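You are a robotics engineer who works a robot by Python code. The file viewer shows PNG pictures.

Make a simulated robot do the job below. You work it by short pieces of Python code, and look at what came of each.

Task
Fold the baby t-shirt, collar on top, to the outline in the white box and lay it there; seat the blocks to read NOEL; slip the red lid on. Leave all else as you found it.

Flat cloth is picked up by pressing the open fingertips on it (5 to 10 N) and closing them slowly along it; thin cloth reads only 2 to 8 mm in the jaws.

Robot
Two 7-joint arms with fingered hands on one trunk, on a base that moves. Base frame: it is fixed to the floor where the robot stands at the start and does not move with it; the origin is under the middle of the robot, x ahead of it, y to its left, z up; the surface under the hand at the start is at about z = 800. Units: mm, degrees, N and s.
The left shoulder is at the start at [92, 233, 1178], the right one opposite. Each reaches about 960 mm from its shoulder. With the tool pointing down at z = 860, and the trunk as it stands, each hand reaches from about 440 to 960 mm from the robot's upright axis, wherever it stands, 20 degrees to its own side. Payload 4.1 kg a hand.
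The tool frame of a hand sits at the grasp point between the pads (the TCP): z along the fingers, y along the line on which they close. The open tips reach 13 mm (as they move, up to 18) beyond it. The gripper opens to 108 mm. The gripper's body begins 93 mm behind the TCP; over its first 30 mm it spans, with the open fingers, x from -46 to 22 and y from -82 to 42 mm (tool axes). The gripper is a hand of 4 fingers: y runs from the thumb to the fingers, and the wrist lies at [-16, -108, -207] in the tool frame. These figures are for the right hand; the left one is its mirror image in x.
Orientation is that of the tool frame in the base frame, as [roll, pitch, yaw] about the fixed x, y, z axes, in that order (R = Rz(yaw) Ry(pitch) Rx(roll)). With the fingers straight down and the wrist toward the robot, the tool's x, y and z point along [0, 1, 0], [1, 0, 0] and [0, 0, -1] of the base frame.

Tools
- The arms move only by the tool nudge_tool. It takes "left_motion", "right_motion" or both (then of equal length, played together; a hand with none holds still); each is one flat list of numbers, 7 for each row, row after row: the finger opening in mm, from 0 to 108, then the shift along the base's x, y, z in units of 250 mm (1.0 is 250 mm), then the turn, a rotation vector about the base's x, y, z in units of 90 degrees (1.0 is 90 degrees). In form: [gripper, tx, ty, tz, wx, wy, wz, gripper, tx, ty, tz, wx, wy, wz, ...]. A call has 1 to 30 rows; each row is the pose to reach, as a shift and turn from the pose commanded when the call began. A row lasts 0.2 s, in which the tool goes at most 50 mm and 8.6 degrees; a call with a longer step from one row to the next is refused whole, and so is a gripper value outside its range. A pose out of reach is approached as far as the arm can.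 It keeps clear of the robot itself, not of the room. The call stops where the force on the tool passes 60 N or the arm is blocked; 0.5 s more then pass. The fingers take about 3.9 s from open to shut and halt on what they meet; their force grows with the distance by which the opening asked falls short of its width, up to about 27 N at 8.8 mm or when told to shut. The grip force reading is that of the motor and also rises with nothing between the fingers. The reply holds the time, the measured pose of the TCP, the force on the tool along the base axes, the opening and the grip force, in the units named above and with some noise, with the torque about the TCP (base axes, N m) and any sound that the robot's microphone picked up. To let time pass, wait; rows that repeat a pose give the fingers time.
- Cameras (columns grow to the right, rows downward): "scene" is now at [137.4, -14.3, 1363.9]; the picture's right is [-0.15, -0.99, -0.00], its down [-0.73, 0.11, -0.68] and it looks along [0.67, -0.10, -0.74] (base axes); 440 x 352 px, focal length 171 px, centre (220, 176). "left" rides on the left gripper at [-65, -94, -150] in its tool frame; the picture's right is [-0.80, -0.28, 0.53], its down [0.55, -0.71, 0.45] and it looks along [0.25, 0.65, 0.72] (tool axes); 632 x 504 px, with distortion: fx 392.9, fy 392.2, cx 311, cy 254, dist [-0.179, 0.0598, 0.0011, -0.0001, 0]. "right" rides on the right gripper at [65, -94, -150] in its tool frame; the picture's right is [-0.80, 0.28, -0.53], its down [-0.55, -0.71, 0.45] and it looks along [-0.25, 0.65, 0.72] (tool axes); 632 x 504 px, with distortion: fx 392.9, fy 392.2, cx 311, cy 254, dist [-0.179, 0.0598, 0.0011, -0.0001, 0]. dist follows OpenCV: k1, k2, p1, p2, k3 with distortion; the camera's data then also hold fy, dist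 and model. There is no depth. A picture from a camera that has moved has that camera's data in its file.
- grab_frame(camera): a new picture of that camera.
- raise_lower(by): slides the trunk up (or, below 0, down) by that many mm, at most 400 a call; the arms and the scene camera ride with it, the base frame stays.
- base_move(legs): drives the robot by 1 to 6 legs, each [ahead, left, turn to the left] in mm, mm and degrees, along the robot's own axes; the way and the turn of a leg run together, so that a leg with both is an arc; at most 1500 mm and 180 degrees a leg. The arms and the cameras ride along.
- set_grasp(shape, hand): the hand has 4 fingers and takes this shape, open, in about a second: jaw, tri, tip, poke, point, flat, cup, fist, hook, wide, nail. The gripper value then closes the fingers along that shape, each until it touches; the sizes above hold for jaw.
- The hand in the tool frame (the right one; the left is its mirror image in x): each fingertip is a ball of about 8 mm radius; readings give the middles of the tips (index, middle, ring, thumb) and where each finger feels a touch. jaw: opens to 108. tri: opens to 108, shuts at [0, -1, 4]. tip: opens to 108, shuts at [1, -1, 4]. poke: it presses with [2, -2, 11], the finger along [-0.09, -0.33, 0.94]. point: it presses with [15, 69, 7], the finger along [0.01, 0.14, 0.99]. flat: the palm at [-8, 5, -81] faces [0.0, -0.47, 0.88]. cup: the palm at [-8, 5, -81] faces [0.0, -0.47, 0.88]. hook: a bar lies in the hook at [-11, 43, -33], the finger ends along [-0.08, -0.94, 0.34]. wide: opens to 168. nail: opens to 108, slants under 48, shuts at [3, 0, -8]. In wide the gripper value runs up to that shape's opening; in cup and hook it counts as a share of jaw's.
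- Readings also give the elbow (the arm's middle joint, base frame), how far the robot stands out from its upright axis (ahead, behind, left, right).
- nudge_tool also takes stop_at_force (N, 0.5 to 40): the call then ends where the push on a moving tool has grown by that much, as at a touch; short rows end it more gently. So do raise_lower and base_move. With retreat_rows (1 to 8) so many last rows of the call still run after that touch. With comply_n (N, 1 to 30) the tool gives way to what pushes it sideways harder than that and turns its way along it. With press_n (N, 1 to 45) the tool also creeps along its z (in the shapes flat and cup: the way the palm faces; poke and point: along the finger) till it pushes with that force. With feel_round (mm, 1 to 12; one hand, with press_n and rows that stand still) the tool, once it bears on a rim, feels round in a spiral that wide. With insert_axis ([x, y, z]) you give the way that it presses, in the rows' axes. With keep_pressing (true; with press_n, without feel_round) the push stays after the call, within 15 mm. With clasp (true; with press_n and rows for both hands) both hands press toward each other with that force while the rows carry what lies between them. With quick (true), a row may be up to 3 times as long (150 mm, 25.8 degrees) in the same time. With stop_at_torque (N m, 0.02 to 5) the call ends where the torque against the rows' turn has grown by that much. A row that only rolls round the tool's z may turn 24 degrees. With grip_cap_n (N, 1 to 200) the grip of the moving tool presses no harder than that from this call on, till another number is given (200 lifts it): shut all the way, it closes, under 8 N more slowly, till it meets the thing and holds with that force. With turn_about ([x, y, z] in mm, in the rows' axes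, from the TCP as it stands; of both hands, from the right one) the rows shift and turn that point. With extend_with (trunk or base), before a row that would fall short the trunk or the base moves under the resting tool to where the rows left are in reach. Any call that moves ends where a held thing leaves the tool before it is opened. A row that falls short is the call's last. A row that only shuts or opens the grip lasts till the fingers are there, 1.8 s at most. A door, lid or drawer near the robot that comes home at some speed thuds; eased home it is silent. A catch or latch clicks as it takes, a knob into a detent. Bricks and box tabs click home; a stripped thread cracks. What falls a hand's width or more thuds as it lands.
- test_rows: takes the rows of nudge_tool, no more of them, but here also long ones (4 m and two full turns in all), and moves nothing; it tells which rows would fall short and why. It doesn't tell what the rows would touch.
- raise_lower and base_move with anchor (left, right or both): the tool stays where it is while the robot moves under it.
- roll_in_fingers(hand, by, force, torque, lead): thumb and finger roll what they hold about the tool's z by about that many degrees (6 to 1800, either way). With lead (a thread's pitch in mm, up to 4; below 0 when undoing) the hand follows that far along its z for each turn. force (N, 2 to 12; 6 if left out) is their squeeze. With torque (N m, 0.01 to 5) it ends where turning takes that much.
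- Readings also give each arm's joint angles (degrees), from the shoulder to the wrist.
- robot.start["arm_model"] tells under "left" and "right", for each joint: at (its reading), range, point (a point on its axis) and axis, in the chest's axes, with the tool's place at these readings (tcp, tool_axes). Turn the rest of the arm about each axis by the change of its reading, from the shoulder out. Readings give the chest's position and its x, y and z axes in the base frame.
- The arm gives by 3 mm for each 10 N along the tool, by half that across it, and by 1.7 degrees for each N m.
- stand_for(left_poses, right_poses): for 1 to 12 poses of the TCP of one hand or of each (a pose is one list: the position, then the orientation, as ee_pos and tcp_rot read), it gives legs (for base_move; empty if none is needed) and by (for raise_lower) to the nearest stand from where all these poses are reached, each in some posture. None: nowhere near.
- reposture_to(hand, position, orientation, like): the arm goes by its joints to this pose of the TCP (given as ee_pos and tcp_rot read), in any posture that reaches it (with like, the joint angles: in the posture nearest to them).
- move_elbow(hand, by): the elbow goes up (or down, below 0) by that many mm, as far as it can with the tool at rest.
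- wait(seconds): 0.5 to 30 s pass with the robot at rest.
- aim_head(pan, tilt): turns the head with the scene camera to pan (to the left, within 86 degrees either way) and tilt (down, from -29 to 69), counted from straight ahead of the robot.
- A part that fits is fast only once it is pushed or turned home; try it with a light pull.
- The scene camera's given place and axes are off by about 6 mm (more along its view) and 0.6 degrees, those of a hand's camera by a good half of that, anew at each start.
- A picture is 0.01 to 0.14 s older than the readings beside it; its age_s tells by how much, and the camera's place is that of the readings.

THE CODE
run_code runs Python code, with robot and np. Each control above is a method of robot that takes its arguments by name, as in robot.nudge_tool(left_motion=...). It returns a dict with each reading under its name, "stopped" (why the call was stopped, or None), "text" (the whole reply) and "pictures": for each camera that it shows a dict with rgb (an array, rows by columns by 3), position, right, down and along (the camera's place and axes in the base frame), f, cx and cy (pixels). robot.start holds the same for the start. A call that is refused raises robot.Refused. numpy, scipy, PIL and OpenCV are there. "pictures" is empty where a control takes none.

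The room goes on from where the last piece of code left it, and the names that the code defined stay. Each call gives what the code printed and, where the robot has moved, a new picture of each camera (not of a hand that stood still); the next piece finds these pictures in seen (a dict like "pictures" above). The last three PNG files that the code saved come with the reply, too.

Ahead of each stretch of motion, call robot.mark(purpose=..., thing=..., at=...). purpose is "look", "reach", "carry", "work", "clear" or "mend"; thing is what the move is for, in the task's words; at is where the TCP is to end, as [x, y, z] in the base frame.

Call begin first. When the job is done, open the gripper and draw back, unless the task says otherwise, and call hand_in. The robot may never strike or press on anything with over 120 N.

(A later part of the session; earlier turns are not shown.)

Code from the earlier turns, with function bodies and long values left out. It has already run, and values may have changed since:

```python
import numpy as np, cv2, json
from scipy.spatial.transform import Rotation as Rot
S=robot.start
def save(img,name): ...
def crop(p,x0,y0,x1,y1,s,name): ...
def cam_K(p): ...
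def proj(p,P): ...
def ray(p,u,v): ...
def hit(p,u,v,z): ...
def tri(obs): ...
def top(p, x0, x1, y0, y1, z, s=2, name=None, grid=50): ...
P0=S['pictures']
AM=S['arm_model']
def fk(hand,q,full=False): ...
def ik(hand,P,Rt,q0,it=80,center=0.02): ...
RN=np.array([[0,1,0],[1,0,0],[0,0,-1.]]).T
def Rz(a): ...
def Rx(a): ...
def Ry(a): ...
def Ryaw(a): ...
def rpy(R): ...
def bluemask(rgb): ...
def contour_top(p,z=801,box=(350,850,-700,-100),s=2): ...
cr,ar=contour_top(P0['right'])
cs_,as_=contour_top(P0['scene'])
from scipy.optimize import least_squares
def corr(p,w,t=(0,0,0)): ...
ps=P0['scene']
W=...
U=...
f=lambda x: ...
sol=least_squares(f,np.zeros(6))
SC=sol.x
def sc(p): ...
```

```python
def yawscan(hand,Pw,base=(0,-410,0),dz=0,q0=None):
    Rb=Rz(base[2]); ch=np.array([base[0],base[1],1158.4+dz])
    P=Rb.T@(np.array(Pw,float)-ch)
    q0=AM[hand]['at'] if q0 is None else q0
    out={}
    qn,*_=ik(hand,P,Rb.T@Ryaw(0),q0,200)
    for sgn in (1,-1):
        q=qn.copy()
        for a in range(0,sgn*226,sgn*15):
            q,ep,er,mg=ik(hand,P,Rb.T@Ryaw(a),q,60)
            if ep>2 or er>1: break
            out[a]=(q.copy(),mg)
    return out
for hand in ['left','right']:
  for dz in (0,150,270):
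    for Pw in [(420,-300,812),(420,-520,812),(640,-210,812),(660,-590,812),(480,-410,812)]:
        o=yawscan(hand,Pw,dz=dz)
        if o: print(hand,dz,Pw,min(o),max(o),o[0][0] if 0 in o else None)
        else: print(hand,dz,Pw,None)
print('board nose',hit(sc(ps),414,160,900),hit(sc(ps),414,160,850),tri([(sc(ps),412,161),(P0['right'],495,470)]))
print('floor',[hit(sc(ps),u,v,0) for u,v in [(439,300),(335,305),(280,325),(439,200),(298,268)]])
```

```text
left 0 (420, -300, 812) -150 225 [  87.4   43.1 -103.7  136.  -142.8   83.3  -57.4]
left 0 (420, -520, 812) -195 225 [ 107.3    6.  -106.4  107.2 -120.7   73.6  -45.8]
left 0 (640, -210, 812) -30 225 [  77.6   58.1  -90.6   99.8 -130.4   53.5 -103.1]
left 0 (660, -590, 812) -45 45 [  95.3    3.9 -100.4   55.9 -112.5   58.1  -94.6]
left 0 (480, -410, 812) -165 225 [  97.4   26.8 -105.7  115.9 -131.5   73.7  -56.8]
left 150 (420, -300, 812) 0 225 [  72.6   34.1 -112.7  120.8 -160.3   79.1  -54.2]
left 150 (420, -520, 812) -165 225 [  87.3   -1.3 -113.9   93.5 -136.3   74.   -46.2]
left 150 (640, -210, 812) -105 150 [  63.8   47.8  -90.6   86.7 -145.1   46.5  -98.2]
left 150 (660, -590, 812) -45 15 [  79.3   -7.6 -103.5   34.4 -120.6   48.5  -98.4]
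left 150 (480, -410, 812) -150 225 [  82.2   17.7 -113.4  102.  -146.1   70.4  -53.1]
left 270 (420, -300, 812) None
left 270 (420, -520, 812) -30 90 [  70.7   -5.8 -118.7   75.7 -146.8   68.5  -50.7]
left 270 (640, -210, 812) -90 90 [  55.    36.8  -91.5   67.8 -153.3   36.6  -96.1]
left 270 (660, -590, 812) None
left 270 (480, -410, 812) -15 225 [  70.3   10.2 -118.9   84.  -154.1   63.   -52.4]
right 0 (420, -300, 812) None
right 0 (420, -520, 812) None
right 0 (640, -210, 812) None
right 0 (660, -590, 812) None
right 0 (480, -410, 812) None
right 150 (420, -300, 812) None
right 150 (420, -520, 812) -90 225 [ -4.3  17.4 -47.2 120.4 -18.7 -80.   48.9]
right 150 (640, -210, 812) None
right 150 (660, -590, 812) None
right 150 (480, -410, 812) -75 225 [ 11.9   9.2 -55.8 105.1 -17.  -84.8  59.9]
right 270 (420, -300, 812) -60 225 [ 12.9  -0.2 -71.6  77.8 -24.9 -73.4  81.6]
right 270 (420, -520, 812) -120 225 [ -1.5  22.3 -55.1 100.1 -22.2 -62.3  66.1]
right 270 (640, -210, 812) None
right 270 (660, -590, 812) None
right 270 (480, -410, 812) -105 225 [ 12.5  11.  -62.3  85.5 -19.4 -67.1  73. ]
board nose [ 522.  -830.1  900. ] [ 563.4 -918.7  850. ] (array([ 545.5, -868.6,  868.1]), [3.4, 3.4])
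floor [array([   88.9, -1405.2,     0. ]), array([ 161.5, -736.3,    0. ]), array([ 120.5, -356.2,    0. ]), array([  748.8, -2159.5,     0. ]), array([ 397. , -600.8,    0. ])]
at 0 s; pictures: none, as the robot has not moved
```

```python
import itertools
ql=np.array(AM['left']['at']); Tl,Rl,pl,al=fk('left',ql,True)
M=np.diag([1,-1,1.])
best=[]
for sg in itertools.product([1,-1],repeat=4):
    s=np.array([1,1,sg[0],1,sg[1],sg[2],sg[3]]); T,R_,pp,aa=fk('right',ql*s,True)
    best.append((np.linalg.norm(T-M@Tl)+np.linalg.norm(pp[3]-M@pl[3]),s))
best.sort(key=lambda t:t[0]); print(best[:2]); SG=best[0][1]
def gik(hand,Pw,Rw,base=(0,-410,0),dz=0,n=40,seed=0):
    rng=np.random.default_rng(seed); rg=np.array(AM[hand]['range'])
    Rb=Rz(base[2]); ch=np.array([base[0],base[1],1158.4+dz]); P=Rb.T@(np.array(Pw,float)-ch)
    res=[]
    for i in range(n):
        q,ep,er,mg=ik(hand,P,Rb.T@Rw,rng.uniform(rg[:,0],rg[:,1]),120)
        if ep<2 and er<1 and all(np.abs(q-r[0]).max()>25 for r in res):
            res.append((q,mg,Rb@fk(hand,q,True)[2][3]+ch))
    res.sort(key=lambda r:-r[1]); return res
for hand,Pw,a in [('right',(420,-300,812),93),('right',(420,-300,812),3),('left',(640,-210,812),-87),('right',(420,-530,812),93),('left',(660,-590,812),-87),('right',(660,-590,812),93),('left',(420,-530,812),-87)]:
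    print(hand,Pw,a)
    for q,mg,el in gik(hand,Pw,Ryaw(a),n=25)[:6]: print('   ',q,round(mg),el)
```

```text
[(np.float64(5.6860056776245), array([1, 1, 1, 1, 1, 1, 1])), (np.float64(53.100915979844565), array([ 1,  1,  1,  1, -1, -1,  1]))]
right (420, -300, 812) 93
    [  96.3   28.5 -120.2  117.8   26.   -14.3   62.5] 26 [ 467.4 -678.9 1222.9]
    [  85.4   31.8 -105.9  121.3   47.9  -27.9   35.1] 23 [ 463.8 -717.4 1162.5]
    [ 114.5   15.5 -125.   102.4 -127.9   -3.3 -123.6] 22 [ 440.2 -561.3 1314.4]
    [ 55.7  28.  -72.6 122.2  57.1 -61.    7.5] 22 [ 405.2 -746.5  984.2]
    [ 123.6    7.4 -133.   119.3  138.9   21.8  -22.8] 14 [ 406.3 -498.3 1346.7]
right (420, -300, 812) 3
    [ 107.5    6.9 -106.8  108.6 -122.4   72.1  -47. ] 30 [ 443.1 -515.1 1256.7]
    [  78.7   14.9 -100.7  125.8   35.2  -98.8  129.5] 16 [ 460.2 -622.2 1087. ]
    [  11.8  -14.5  -57.5  111.6  -30.3 -106.5   44.7] 9 [ 152.  -523.6  805.4]
    [  12.8  -12.5  -39.3  122.9  153.9  108.5 -154.1] 7 [ 167.1 -541.8  803.3]
    [ 147.4  -18.6 -143.3  122.7   26.7  -29.6 -154.5] 4 [ 259.5 -336.7 1355.2]
left (640, -210, 812) -87
    [ 66.2  55.6 -85.   71.3 -48.7  52.2 100.1] 62 [ 379.4   67.9 1114.1]
    [ 53.1  50.2 -56.9  68.6 -70.9  65.7 107.8] 49 [ 362.1   61.8 1043.7]
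    [ 49.2  49.8 -46.6  92.6  94.9 -68.6 -46.8] 46 [ 350.5   66.9 1028.8]
    [  91.4  -12.2  117.5   69.7  -59.  -100.6 -129.8] 11 [ 435.1 -330.5 1127. ]
    [ 105.    36.9 -146.    74.5 -155.7  -42.1 -113.1] 1 [ 447.1  -90.2 1285.6]
right (420, -530, 812) 93
    [ 41.7  59.  -56.6 113.4 -89.1  56.2 137.2] 31 [ 295.3 -934.9 1030.4]
    [ 72.3  65.  -99.6 114.5 -71.3  28.4 129.9] 30 [ 351.9 -920.9 1166.7]
    [ 110.3   44.4 -138.6  117.6 -142.6  -10.1 -134.8] 8 [ 422.2 -759.  1329.7]
    [ 43.4  62.1 -62.3 136.3  75.1 -53.4 -16.6] 8 [ 291.6 -945.1 1047.9]
    [ 111.1   45.8 -139.9  133.2  132.3    8.8  -51.6] 7 [ 416.9 -766.9 1335. ]
left (660, -590, 812) -87
    [ 76.8   8.3 -79.7  37.9 -63.5  50.9 122. ] 31 [ 452.2 -236.3 1073.3]
    [ 68.7   7.2 -58.9  63.6  78.6 -60.1 -27.9] 30 [ 439.5 -226.6 1031.3]
    [ 106.8   -5.3 -142.6   42.7 -152.9  -39.8  -79.2] 4 [ 425.4 -356.8 1210.9]
right (660, -590, 812) 93
    [ 57.4  45.7 -60.4  60.5 -67.5  69.2 100. ] 46 [ 387.4 -848.4 1049.8]
    [ 53.6  45.4 -48.3  84.6  98.  -72.  -54.7] 43 [ 376.5 -854.8 1034.9]
    [  89.8  -11.3  114.7   61.4  -58.3 -101.2 -128.2] 12 [ 437.7 -495.2 1120.6]
    [ 103.2   32.3 -146.    66.3 -156.7  -49.1 -113.6] 1 [ 456.9 -701.5 1267.9]
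left (420, -530, 812) -87
    [ 111.7   16.7 -121.4  102.5 -122.2    3.5 -126.6] 26 [ 447.1 -244.  1300.4]
    [ 55.4  26.1 -73.7 122.1  50.9 -62.4  16. ] 22 [404.5 -82.  976.6]
    [ 127.     2.4 -134.2  118.8  144.8   26.5  -18.2] 13 [ 386.5 -353.4 1350.8]
at 0 s; pictures: none, as the robot has not moved
```

```python
robot.mark(purpose="look",thing="floor to the right, on the way to the baby t-shirt",at=list(S['right_ee_pos']))
r=robot.aim_head(pan=-70,tilt=47)
print(r['text'])
p=robot.grab_frame(camera='scene')
print(p.keys())
pp=p['pictures']['scene']
crop(pp,0,0,440,352,3,'a.png')
top(sc(pp),-700,700,-1600,0,0,0.7,'b.png',grid=200)
```

```text
clock: 1.7
left_ee_pos: [674.1, 15.9, 1008.2]
left_tcp_rot: [-179.9, -0.1, 90.1]
left_ft_force: [-0.3, 0.2, -0.2]
left_moment: [-0.05, -0.03, -0.03]
left_width: 107.6
left_finger_force: 0.0
left_shape: jaw
left_fingertips: [[-9.6, 61.2, 3.6], [9.9, 62.0, 4.3], [28.2, 61.7, -0.6], [6.7, -61.5, 2.5]]
left_joint angles: [86.9, 39.5, -65.2, 89.4, -120.5, 83.2, -112.5]
left_elbow: [457.0, 349.0, 1207.0]
right_ee_pos: [471.3, -472.8, 1048.9]
right_tcp_rot: [-179.9, -0.2, 90.0]
right_ft_force: [0.0, 0.4, -0.2]
right_moment: [0.02, -0.02, -0.04]
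right_width: 108.0
right_finger_force: 0.1
right_shape: jaw
right_fingertips: [[9.1, 60.6, 3.8], [-10.4, 62.0, 4.2], [-28.7, 62.2, -0.1], [-7.3, -60.6, 1.0]]
right_joint angles: [2.0, 146.4, -34.9, 134.4, 58.4, -3.1, 75.3]
right_elbow: [89.0, -466.0, 1468.0]
trunk travel left (down, up): [-665.0, 275.0]
robot x, y, heading: [2.4, -1.1, 0.0]
stands out: [760.0, 290.0, 420.0, 550.0]
chest position: [4.1, -1.5, 1158.4]
chest axes: [[1.0, 0.0, -0.0035], [0.0, 1.0, 0.0013], [0.0035, -0.0013, 1.0]]
head pan, tilt: [-70.0, 47.0]
dict_keys(['stopped', 'text', 'taken', 'pictures'])
at 2 s; pictures: scene, a.png, b.png
```

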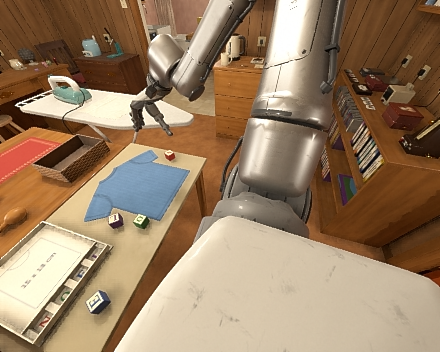

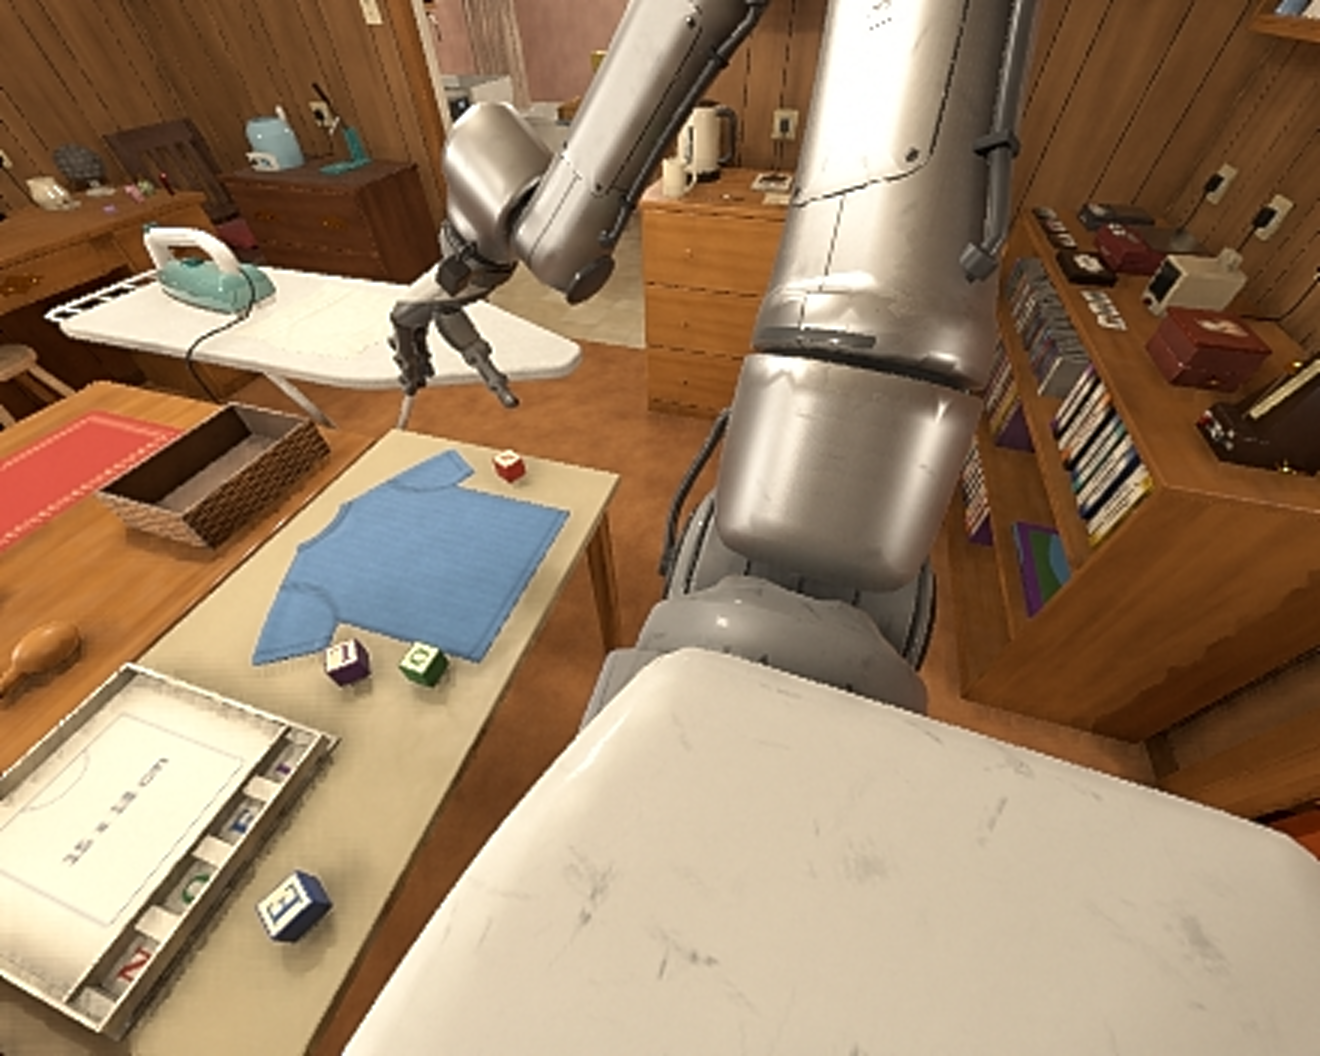

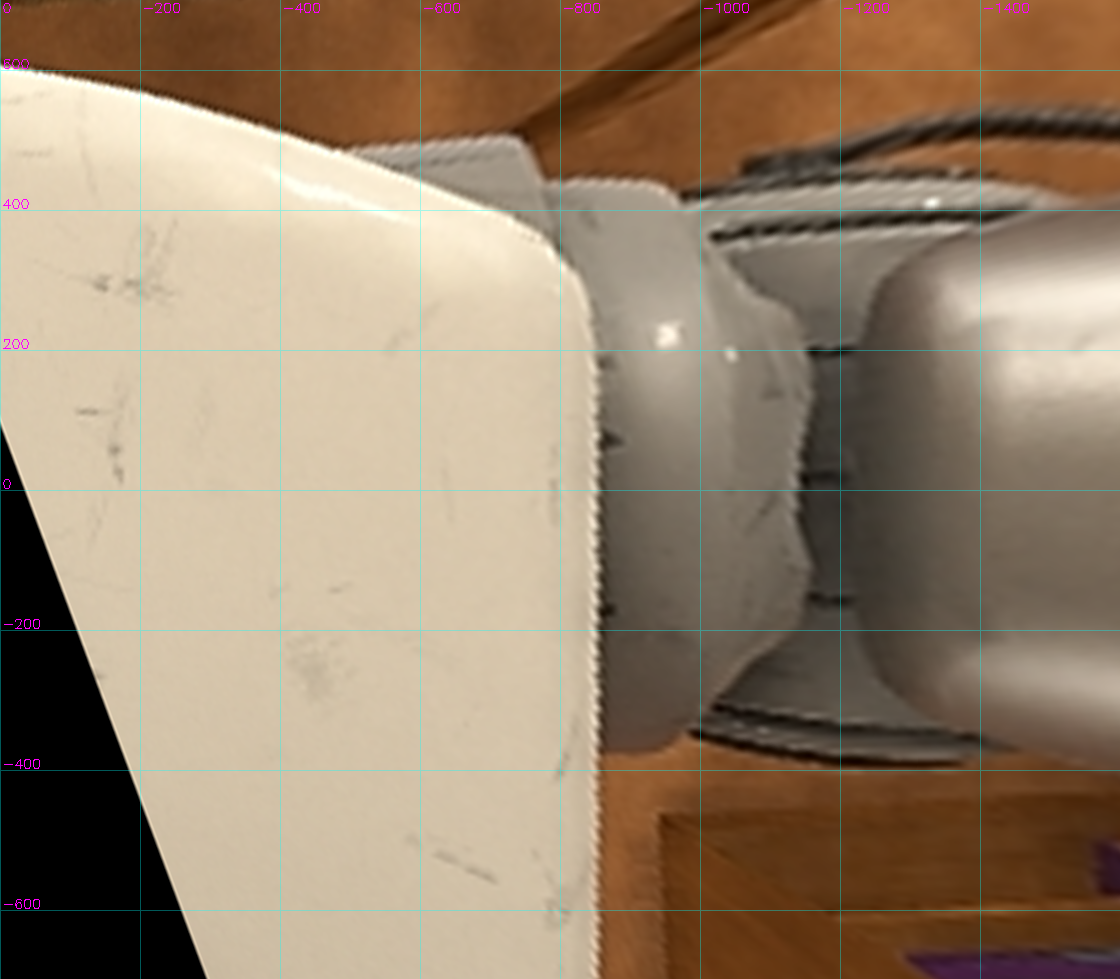

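```python
P1=pp
ST={}
def upd(r):
    global last
    last=r
    for k,v in r.items():
        if k not in('pictures','text'): ST[k]=v
    return r
upd(S); upd(r)
def show(hands=('left','right')):
    print('t',ST['clock'],'stopped',ST['stopped'],'base',ST['robot x, y, heading'],'chest z',ST['chest position'][2])
    for h in hands:
        print(' ',h,np.array(ST[h+'_ee_pos']),np.array(ST[h+'_tcp_rot']),'F',np.array(ST[h+'_ft_force']),'w',ST[h+'_width'],'gf',ST[h+'_finger_force'],'q',np.array(ST[h+'_joint angles']).round())
    ex=[l for l in last['text'].split('\n') if not any(l.startswith(k) for k in ['clock','left_ee','right_ee','left_tcp','right_tcp','left_ft_force:','right_ft_force:','left_mom','right_mom','left_wi','right_wi','left_finger_','right_finger_','left_sh','right_sh','left_fingertips','right_fingertips','left_joint','right_joint','left_elbow','right_elbow','trunk tr','robot x','stands','chest','head pan'])]
    if ex: print('  ',ex)
def pose(h): return np.array(ST[h+'_ee_pos'],float),Rot.from_euler('xyz',ST[h+'_tcp_rot'],degrees=True).as_matrix()
def grab(c):
    p=robot.grab_frame(camera=c)['pictures'][c]
    return sc(p) if c=='scene' else p
upd(robot.aim_head(pan=0,tilt=55))
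P2=grab('scene')
robot.mark(purpose="reach",thing="baby t-shirt",at=[674,-384,1008])
upd(robot.base_move(legs=[[0,-400,0]])); show()
```

```text
t 6.2 stopped None base [-5.3, -397.8, -0.3] chest z 1158.4
  left [ 673.1 -383.5 1008.1] [-179.9    0.1   89.7] F [ 0.8  2.9 -1. ] w 107.6 gf 0.1 q [  87.   40.  -65.   90. -120.   83. -112.]
  right [ 467.5 -871.  1050.5] [-179.9   -0.1   89.6] F [-0.3  0.8  2.1] w 108.0 gf 0.1 q [  2. 146. -35. 134.  58.  -3.  75.]
at 6 s; pictures: scene, right, left
```

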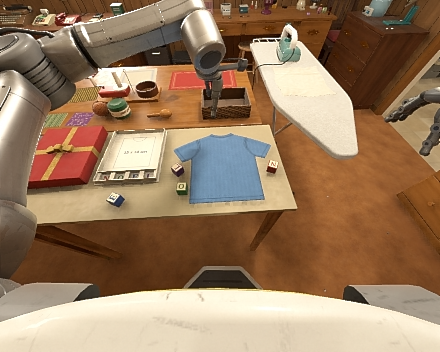

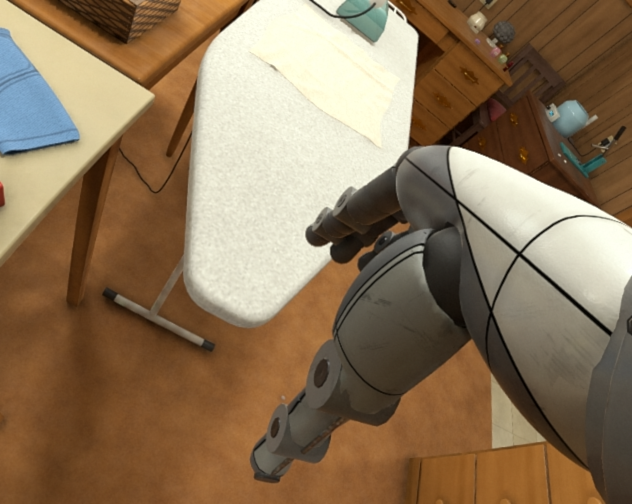

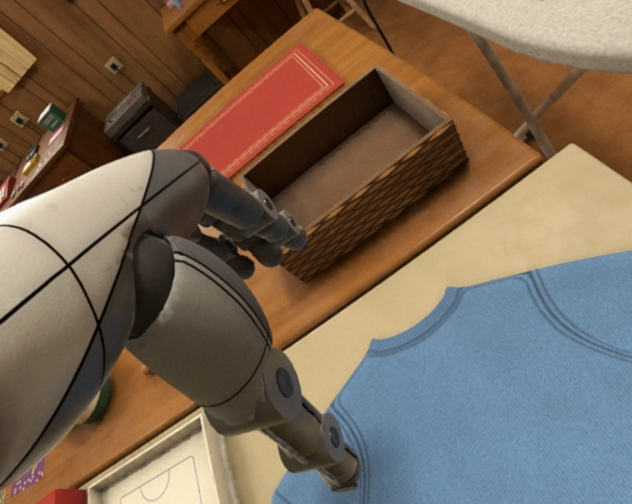

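```python
P3={'scene':sc(seen['scene']),'left':seen['left'],'right':seen['right']}
top(P3['left'],560,860,-650,50,801,2,'a.png')
top(P3['scene'],330,830,-700,-100,801,2.2,'b.png')
print('collar tips',tri([(P0['right'],200,165),(P3['left'],371,339)]),tri([(P0['right'],256,200.5),(P3['left'],447,287)]))
def slerp(R0,R1,t): return Rot.from_rotvec(Rot.from_matrix(R1@R0.T).as_rotvec()*t).as_matrix()@R0
def ease(t,a=0.25):
    # trapezoid speed profile
    t=np.clip(t,0,1); v=1/(1-a)
    return np.where(t<a,v*t*t/(2*a),np.where(t>1-a,1-v*(1-t)**2/(2*a),v*(t-a/2)))
def mkrows(h,traj,ref=None):
    p0,R0=ref if ref is not None else pose(h); out=[]
    for g,p,R in traj:
        out+= [float(np.clip(g,0,168))]+list((np.array(p)-p0)/250)+list(np.degrees(Rot.from_matrix(R@R0.T).as_rotvec())/90)
    return [float(x) for x in out]
from scipy.interpolate import PchipInterpolator
def path(h,wps,n=None,vmax=40,wmax=7.0,g0=None,start=None,a=0.2):
    # wps: list of (grip,pos,R); smooth path through them
    p0,R0=start if start is not None else pose(h)
    G=[ST[h+'_width'] if g0 is None else g0]+[w[0] for w in wps]; Pp=[p0]+[np.array(w[1],float) for w in wps]; Rr=[R0]+[w[2] for w in wps]
    d=[max(np.linalg.norm(Pp[i+1]-Pp[i])/vmax,np.degrees(Rot.from_matrix(Rr[i+1]@Rr[i].T).magnitude())/wmax,1e-3) for i in range(len(wps))]
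    s=np.r_[0,np.cumsum(d)]
    if n is None: n=max(2,int(np.ceil(s[-1]/(1-a))))
    f=PchipInterpolator(s,np.array(Pp)); out=[]
    for k in range(1,n+1):
        t=float(ease(k/n,a))*s[-1]; i=min(np.searchsorted(s,t,side='right')-1,len(wps)-1); u=(t-s[i])/(s[i+1]-s[i])
        out.append((G[i+1],f(t),slerp(Rr[i],Rr[i+1],u)))
    return out
def test(**tr):
    r=robot.test_rows(**{h+'_motion':mkrows(h,t) for h,t in tr.items()}); print(r['text']); return r
CMD={}
def run(left=None,right=None,ref=None,quiet=False,**kw):
    a={}
    for h,t in(('left',left),('right',right)):
        if t is not None: a[h+'_motion']=mkrows(h,t,None if ref is None else ref.get(h)); CMD[h]=t[-1]
    r=upd(robot.nudge_tool(**a,**kw))
    if not quiet: show([h for h,t in(('left',left),('right',right)) if t is not None])
    return r
tl=path('left',[(34,(425,-312,870),Ryaw(-87))],n=18)
r=test(left=tl); print(r.keys())
tr=path('right',[(34,(641,-330,900),Ryaw(93))],n=18)
r=test(left=tl,right=tr)
```

```text
collar tips (array([ 759. , -349.6,  797.8]), [0.4, 0.4]) (array([ 765.5, -441.9,  795.6]), [1.0, 1.0])
every row is in reach
left fingertips at the last pose, as now bent (base frame): [[418.0, -374.0, 867.0], [437.0, -374.0, 867.0], [455.0, -373.0, 871.0], [428.0, -252.0, 869.0]]
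dict_keys(['stopped', 'text', 'every row is in reach', 'left fingertips at the last pose, as now bent (base frame)', 'pictures'])
every row is in reach
left fingertips at the last pose, as now bent (base frame): [[418.0, -374.0, 867.0], [437.0, -374.0, 867.0], [455.0, -373.0, 871.0], [428.0, -252.0, 869.0]]
right fingertips at the last pose, as now bent (base frame): [[627.0, -271.0, 896.0], [646.0, -269.0, 896.0], [664.0, -268.0, 900.0], [650.0, -392.0, 898.0]]
at 6 s; pictures: scene, a.png, b.png
```

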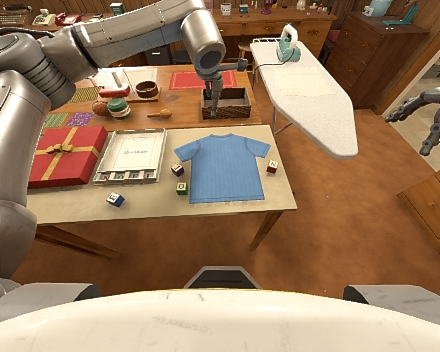

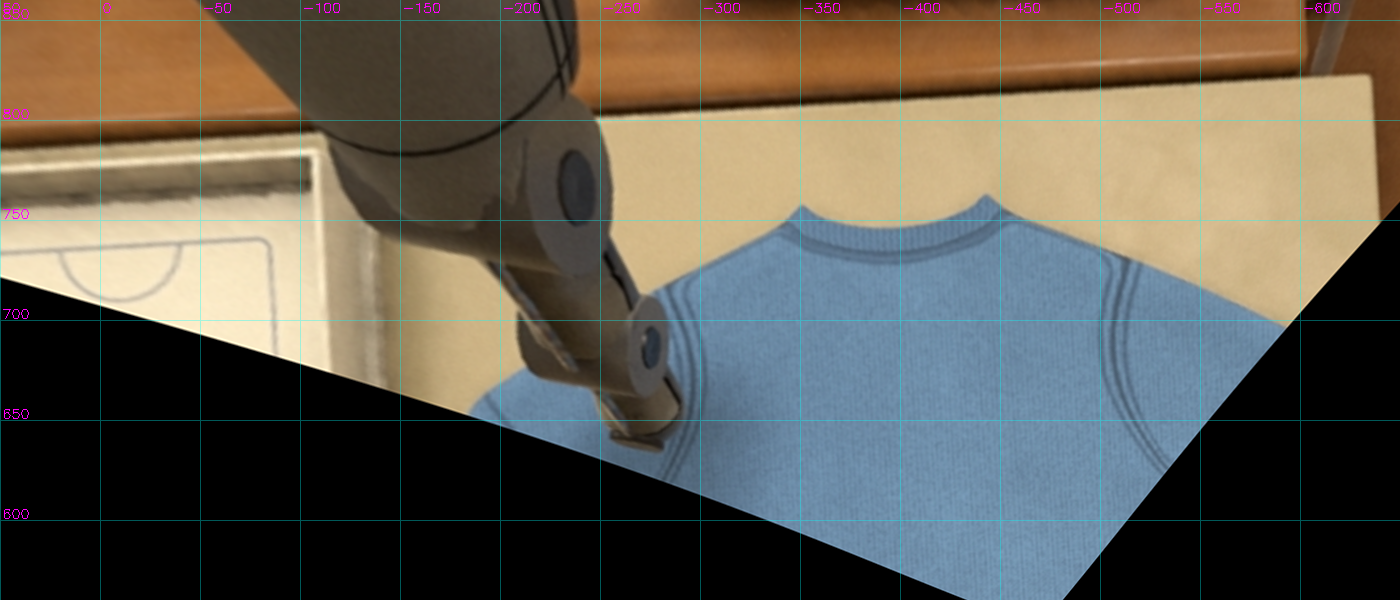

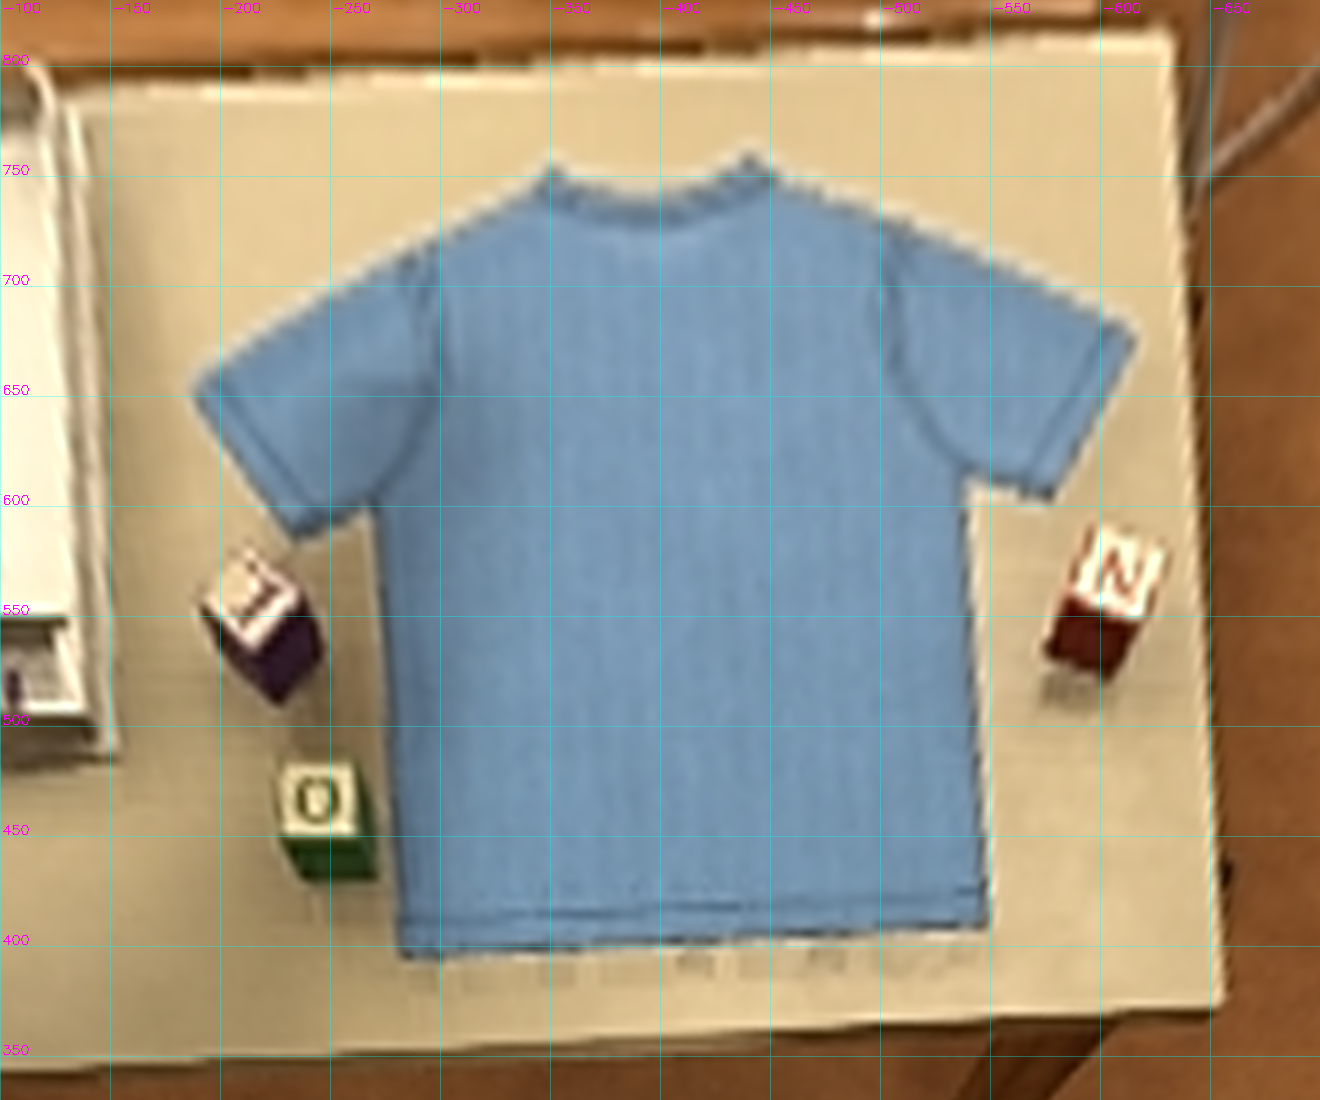

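```python
def pad(t,n): return t+[t[-1]]*(n-len(t))
TH=3.1; O=np.array([405.5,-416.0]); EU=np.array([np.cos(np.radians(TH)),np.sin(np.radians(TH))]); EV=np.array([-EU[1],EU[0]])
def sh(u,v,z): return np.r_[O+u*EU+v*EV,z]
def uv(p): d=np.array(p[:2])-O; return np.array([d@EU,d@EV])
print(uv([652,-184]),uv([583,-235]),uv([682,-617]),uv([602,-576]),uv([399,-282]),uv([412,-550]),uv([757,-350]),uv([761,-441]))
# whole sequence, long rows, for reach only
L=[(34,(425,-312,900),Ryaw(-87)),(34,sh(14,105,812),Ryaw(-87)),(34,sh(14,35,820),Ryaw(-87)),(34,sh(20,-105,812),Ryaw(-87)),(34,sh(20,-35,820),Ryaw(-87))]
R_=[(34,(641,-500,930),Ryaw(80)),(34,(641,-230,812),Ryaw(93)),(34,sh(245,-30,820),Ryaw(93)),(34,sh(250,-180,812),Ryaw(93)),(34,sh(250,30,820),Ryaw(93))]
test(left=L,right=R_)
tl=path('left',[(34,sh(14,106,862),Ryaw(-87))],n=16)
tr=path('right',[(34,(635,-600,965),Ryaw(50)),(34,(641,-232,872),Ryaw(93))],vmax=42)
print(len(tl),len(tr))
r=test(left=pad(tl,len(tr)),right=tr)
```

```text
[258.7 218.3] [187.  171.1] [ 265.2 -215.7] [ 187.6 -170.4] [  0.8 134.2] [  -0.8 -134.2] [354.6  46.9] [353.6 -44.2]
left hand would fall short: row 1, 2 (row 1: joint 7 at its end (1 is at the shoulder); short by 58.0 mm and 20.0 degrees; another posture of the arm reaches the last pose; with extend_with the robot looks for a place from which the rows are in reach)
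left fingertips at the last pose, as now bent (base frame): [[420.0, -512.0, 817.0], [440.0, -512.0, 817.0], [457.0, -511.0, 821.0], [430.0, -390.0, 819.0]]
right fingertips at the last pose, as now bent (base frame): [[640.0, -313.0, 816.0], [659.0, -311.0, 816.0], [677.0, -310.0, 820.0], [662.0, -434.0, 818.0]]
16 22
every row is in reach
left fingertips at the last pose, as now bent (base frame): [[407.0, -372.0, 859.0], [426.0, -372.0, 859.0], [444.0, -371.0, 863.0], [416.0, -249.0, 861.0]]
right fingertips at the last pose, as now bent (base frame): [[627.0, -173.0, 868.0], [646.0, -171.0, 868.0], [664.0, -170.0, 872.0], [650.0, -294.0, 870.0]]
at 6 s; pictures: scene
```

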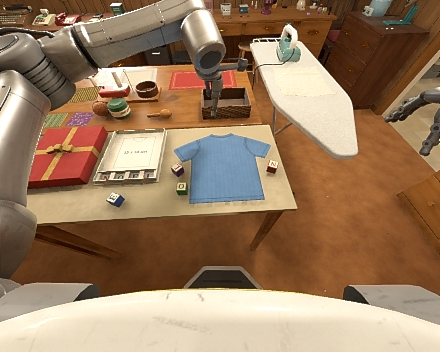

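```python
for ya in (-87,-78,-70):
    tl=path('left',[(34,sh(14,106,862),Ryaw(ya))],n=16)
    L=pad(tl,22)+[(34,sh(14,106,812),Ryaw(ya)),(34,sh(14,75,840),Ryaw(ya)),(34,sh(14,35,820),Ryaw(ya)),(34,sh(20,-105,812),Ryaw(ya)),(34,sh(20,-35,820),Ryaw(ya))]
    R_=tr+[(34,(641,-232,812),Ryaw(93)),(34,sh(245,75,900),Ryaw(93)),(34,sh(245,-30,820),Ryaw(93)),(34,sh(250,-180,812),Ryaw(93)),(34,sh(250,30,820),Ryaw(93))]
    print(ya); r=robot.test_rows(left_motion=mkrows('left',L),right_motion=mkrows('right',R_)); print(r['text'].split('\n')[0])
for q,mg,el in gik('left',sh(14,106,812),Ryaw(-87),base=(-4,-398,0),n=30)[:6]: print('   ',q,round(mg),el)
```

```text
-87
every row is in reach
-78
every row is in reach
-70
every row is in reach
    [  29.7   44.4  -36.9  115.3 -104.6   73.3  147.1] 25 [268.2  79.  930.9]
    [ 107.6   44.2 -132.3  118.9 -136.5   -1.6 -134.7] 15 [ 423.8  -44.9 1314.4]
    [  94.8   54.7 -132.4  120.   -39.5    0.7  111.7] 15 [ 401.9   39.  1250.9]
    [  94.3   55.5 -134.1  125.9   -9.1   -5.    79.6] 13 [ 398.6   45.  1248.5]
    [ 43.2  57.2 -64.1 137.6  64.  -55.2  -3. ] 6 [ 300.2  119.8 1023.2]
    [ 114.7   36.4 -141.4  133.8  141.5   18.8  -48.6] 6 [ 425.6 -102.2 1346.4]
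at 6 s; pictures: scene
```

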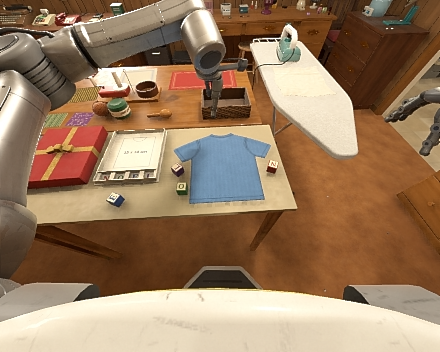

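```python
tl=path('left',[(34,sh(18,105,858),Ryaw(-80))],n=16)
robot.mark(purpose="reach",thing="baby t-shirt, left hem corner and left sleeve",at=list(sh(18,105,858)))
run(left=pad(tl,22),right=tr)
print(ST['left_fingertips'],ST['right_fingertips'])
def tips(h):
    p,R=pose(h); return p+np.array(ST[h+'_fingertips'])@R.T
print(tips('left'),tips('right'))
```

```text
t 13.0 stopped None base [-5.3, -397.6, -0.3] chest z 1159.2
  left [ 416.9 -310.   859.4] [-179.8   -0.1   10. ] F [-1.1  1.1 -0.1] w 33.1 gf 0.0 q [ 111.   51. -136.  122.  -95.   -1. -174.]
  right [ 640.  -233.   871.5] [ 179.9   -0.2 -177. ] F [ 1.  -4.   1.7] w 34.6 gf 0.0 q [ 71.  14. -58.  76.  83. -65. -26.]
   ["left joints allow a turn about the tool's z of: [0.0, 0.0]", "right joints allow a turn about the tool's z of: [70.0, -40.0]"]
[[-8.6, 25.4, 4.0], [9.6, 25.1, 5.4], [27.3, 24.7, 0.4], [2.4, -25.7, 2.6]] [[9.1, 24.4, 3.6], [-10.0, 24.7, 4.1], [-26.9, 25.3, -0.1], [-1.8, -24.8, 3.4]]
[[ 412.8 -336.5  855.3]
 [ 430.7 -333.   853.9]
 [ 448.1 -329.6  859. ]
 [ 414.8 -284.3  856.9]] [[ 629.6 -209.1  868. ]
 [ 648.7 -207.8  867.4]
 [ 665.5 -206.3  871.6]
 [ 643.1 -257.7  868.1]]
at 13 s; pictures: scene, right, left
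```

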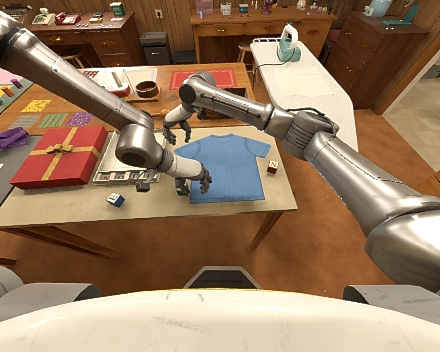

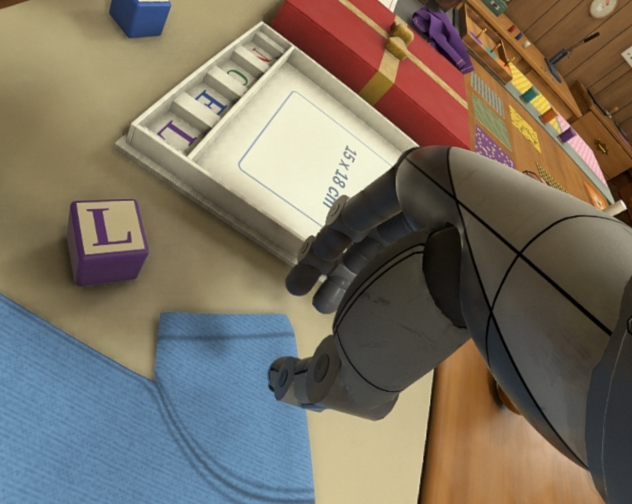

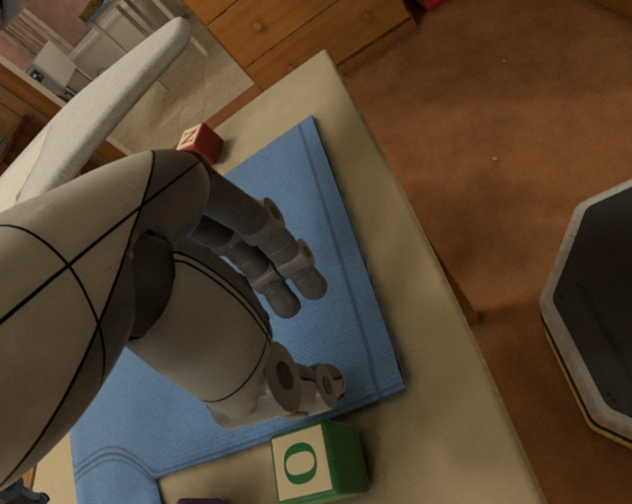

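```python
P4={'scene':sc(seen['scene']),'left':seen['left'],'right':seen['right']}
def marktips(im,h,x1,y1,s):
    for t in tips(h): cv2.circle(im,(int((y1-t[1])*s),int((x1-t[0])*s)),int(8*s),(255,0,0),1)
    return im
save(marktips(top(P4['left'],350,560,-420,-190,801,4,None,20),'left',560,-190,4),'a.png')
save(marktips(top(P4['right'],480,720,-340,-100,801,4,None,20),'right',720,-100,4),'b.png')
print('hem L',hit(P4['left'],405,388,801),'hem R',hit(P4['left'],313,116,801))
print('armpit',tri([(P4['left'],156,479),(P4['right'],156,381),(P0['right'],73,203)]))
print('cuff low',tri([(P4['right'],160,312),(P0['right'],34.5,196)]))
print('hem R',tri([(P4['left'],313,116),(P0['right'],219,497)]))
print(ST['left_elbow'],ST['right_elbow'])
```

```text
hem L [ 397.5 -286.2  801. ] hem R [ 410.8 -554.7  801. ]
armpit (array([ 597.1, -270.8,  805.4]), [1.0, 0.9, 1.6])
cuff low (array([ 577.2, -239.4,  812.2]), [0.3, 0.3])
hem R (array([ 411.3, -549.6,  804.1]), [1.6, 1.6])
[407.0, -12.0, 1341.0] [454.0, -618.0, 1058.0]
at 13 s; pictures: a.png, b.png
```

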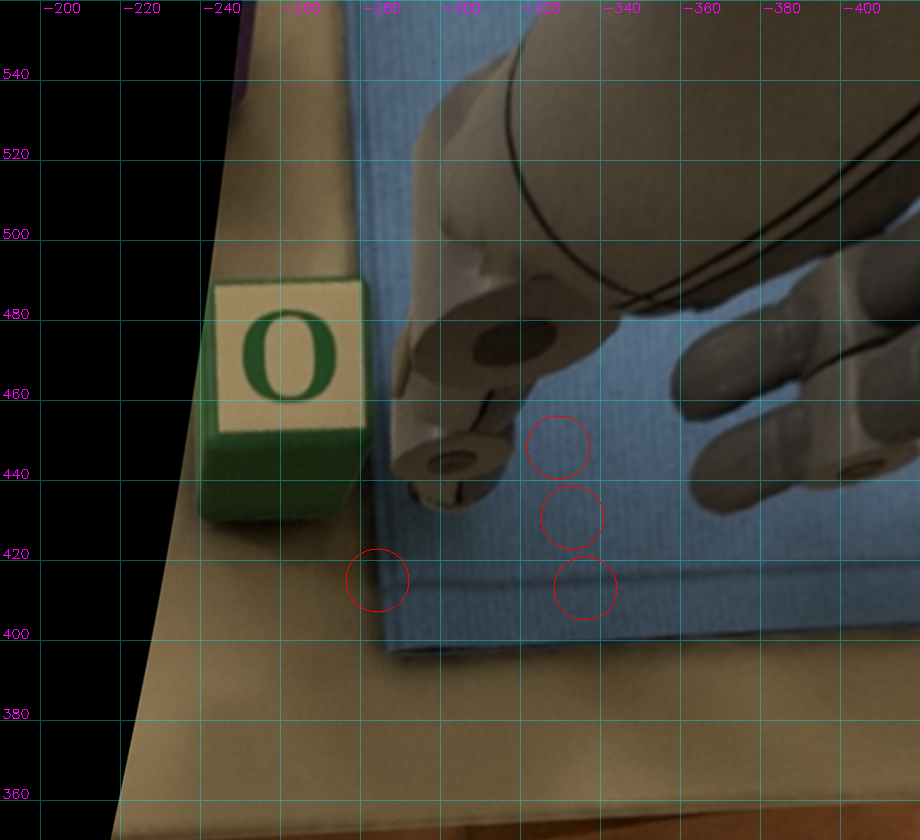

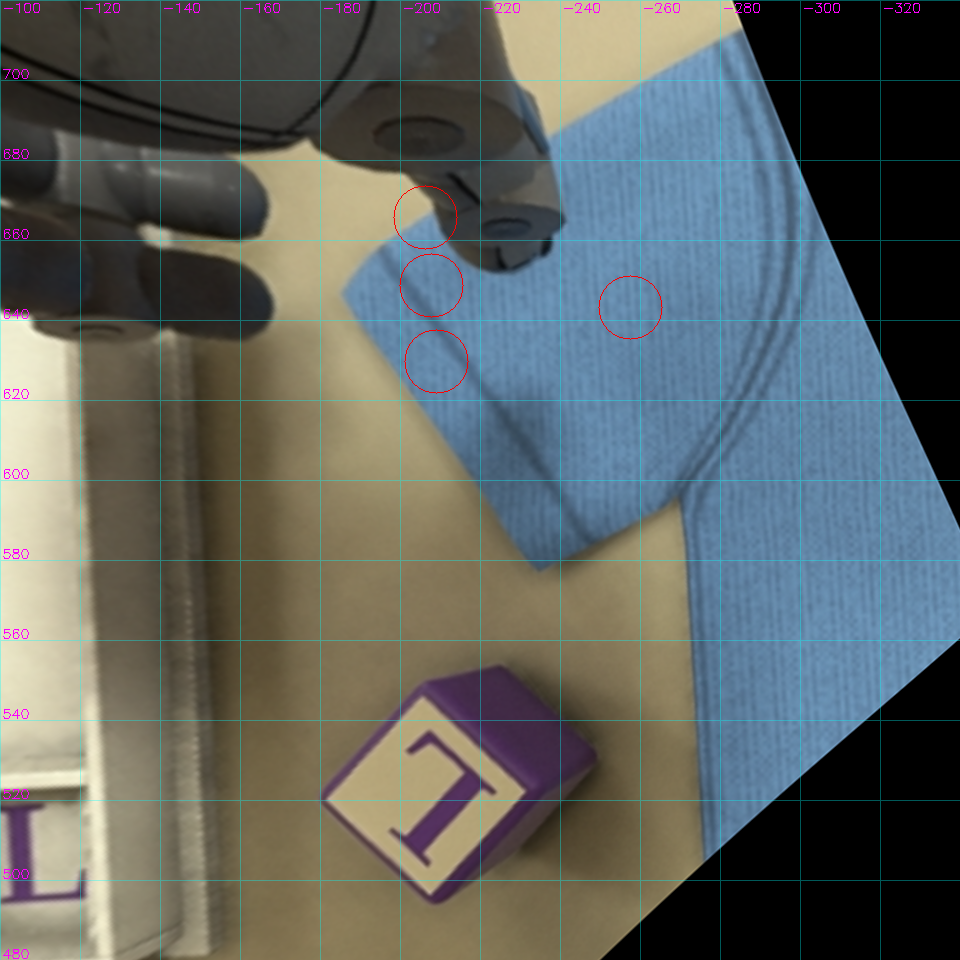

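```python
def tilt_x(R,a): return R@Rx(a)   # about the tool's x; a<0 lowers the thumb
RL=tilt_x(Ryaw(-46),-1.5)
thumb_t=np.array([2,-23.5,3.])
pL=np.array([404.0,-291.0,0])-RL@thumb_t; pL[2]=823
pR=np.array([640.5,-227.5,823])
print(pL,(RL@np.array([[2,-23.5,3],[-9,23.5,4],[10,23.5,4.5]]).T).T)
tl=path('left',[(30,pL,RL)],n=8); tr=path('right',[(31,pR,Ryaw(93))],n=8)
robot.mark(purpose="reach",thing="baby t-shirt, left hem corner and left sleeve",at=list(pL-[0,0,10]))
run(left=tl,right=tr)
run(left=[(30,pL,RL)]*7,right=[(31,pR,Ryaw(93))]*7,ref={'left':(pL,RL),'right':(pR,Ryaw(93))},press_n=7)
print(tips('left'),tips('right'))
```

```text
[ 418.8 -309.2  823. ] [[-14.8  18.2  -3.6]
 [  9.9 -23.2  -3.4]
 [ 23.6 -10.   -3.9]]
t 15.7 stopped None base [-5.3, -397.7, -0.3] chest z 1157.7
  left [ 417.9 -310.4  822.4] [178.1   0.   44. ] F [ 1.  -0.6  0.5] w 31.0 gf 0.0 q [  72.   60.  -88.  136. -142.   52. -117.]
  right [ 640.3 -228.1  823.6] [ 180.     0.2 -177. ] F [ 1.5 -4.1  0.1] w 29.2 gf 0.0 q [ 68.  11. -60.  72.  81. -62. -29.]
   ["left joints allow a turn about the tool's z of: [90.0, -140.0]", "right joints allow a turn about the tool's z of: [130.0, -30.0]"]
t 17.6 stopped None base [-5.2, -397.6, -0.3] chest z 1157.8
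  left [ 418.2 -310.9  813.9] [178.3  -0.1  43.9] F [2.2 1.  8.1] w 30.2 gf 0.0 q [  72.   60.  -88.  135. -143.   52. -117.]
  right [ 640.2 -227.6  814.6] [ 179.8    0.2 -177. ] F [ 1.3 -5.3  6.8] w 31.0 gf 0.1 q [ 68.  11. -60.  71.  81. -62. -30.]
   ['left_mean force: [0.66, 0.66, 3.59]', 'left_touch: [-, -, -, [-2.3, -25.7, 12.7]]', 'right_mean force: [1.31, -4.89, 3.68]', "left joints allow a turn about the tool's z of: [90.0, -140.0]", "right joints allow a turn about the tool's z of: [110.0, -30.0]"]
[[ 427.4 -333.7  810.4]
 [ 441.5 -320.7  810.8]
 [ 453.4 -309.   814.5]
 [ 403.  -293.7  810.1]] [[ 630.  -205.6  810.8]
 [ 650.1 -204.1  810.6]
 [ 665.9 -202.2  814.6]
 [ 643.8 -251.7  811.6]]
at 18 s; pictures: scene, right, left
```

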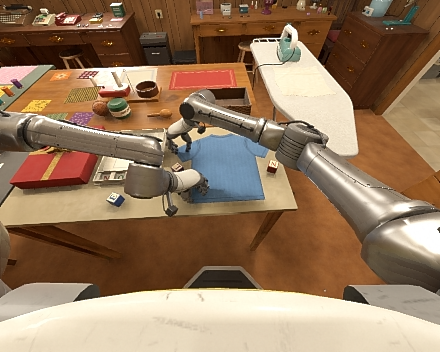

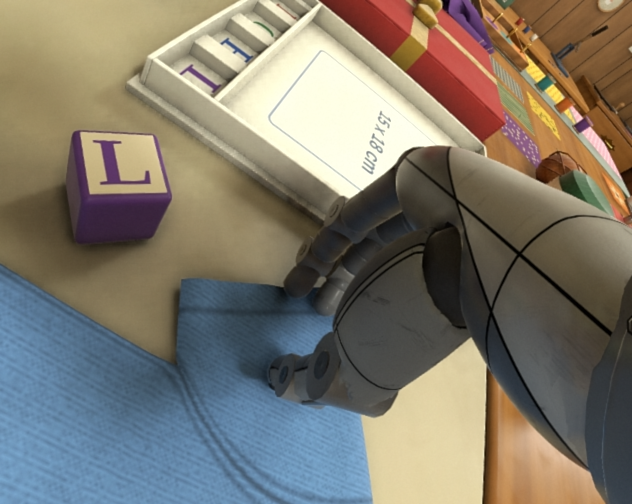

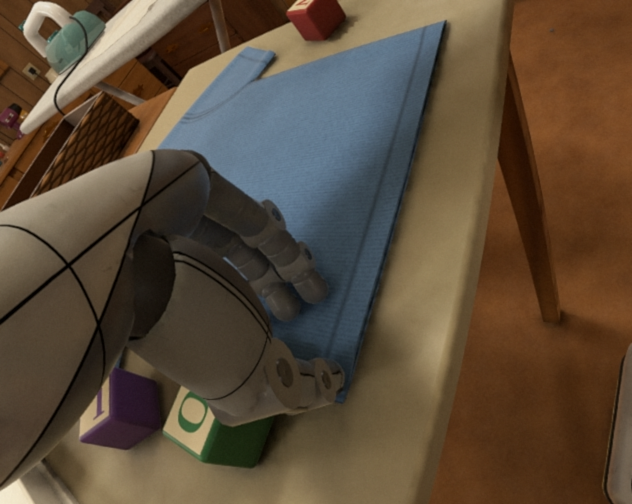

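```python
def pinch_traj(h,w0,inner,n=9,hold=4,frac=1.0,wend=0):
    # inner=+1: fingers stay put; -1: thumb stays put; 0: symmetric
    p,R=pose(h); d=R[:,1].copy(); d[2]=0; d/=np.linalg.norm(d); t=[]
    for k in range(1,n+1):
        w=w0+(wend-w0)*k/n; t.append((w,p+inner*d*frac*(w0-max(w,4))/2,R))
    return pad(t,n+hold)
robot.mark(purpose="work",thing="baby t-shirt, pinch the left hem corner and left sleeve",at=list(pose('left')[0]+[9,-9,0]))
run(left=pinch_traj('left',30,1),right=pinch_traj('right',31,-1),press_n=8)
print(tips('left'),tips('right'))
```

```text
t 21.0 stopped stopped in row 13 (right hand): the held thing left the tool; the commanded pose is now the measured one base [-5.2, -397.7, -0.3] chest z 1157.6
  left [ 426.7 -320.5  813.9] [177.7   0.2  43.9] F [1.1 0.3 0.2] w 4.7 gf 27.0 q [  72.   58.  -88.  133. -143.   51. -117.]
  right [ 641.1 -240.6  815.2] [ 179.8    0.2 -177. ] F [ 1.9 -5.   7. ] w 0.0 gf 27.0 q [ 67.  12. -60.  73.  81. -62. -30.]
   ['left_mean force: [-3.58, 0.89, 8.75]', 'right_mean force: [1.74, -2.92, 9.07]', "left joints allow a turn about the tool's z of: [80.0, -130.0]", "right joints allow a turn about the tool's z of: [100.0, -30.0]", 'stopped in row 13 (right hand): the held thing left the tool; the commanded pose is now the measured one']
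[[ 429.1 -336.   810.5]
 [ 439.9 -320.4  810.8]
 [ 450.2 -305.8  814.2]
 [ 424.  -322.7  814.1]] [[ 630.7 -230.4  810.6]
 [ 652.2 -242.3  816.2]
 [ 667.4 -236.2  814.5]
 [ 635.5 -232.7  818.4]]
at 21 s; pictures: scene, right, left
```

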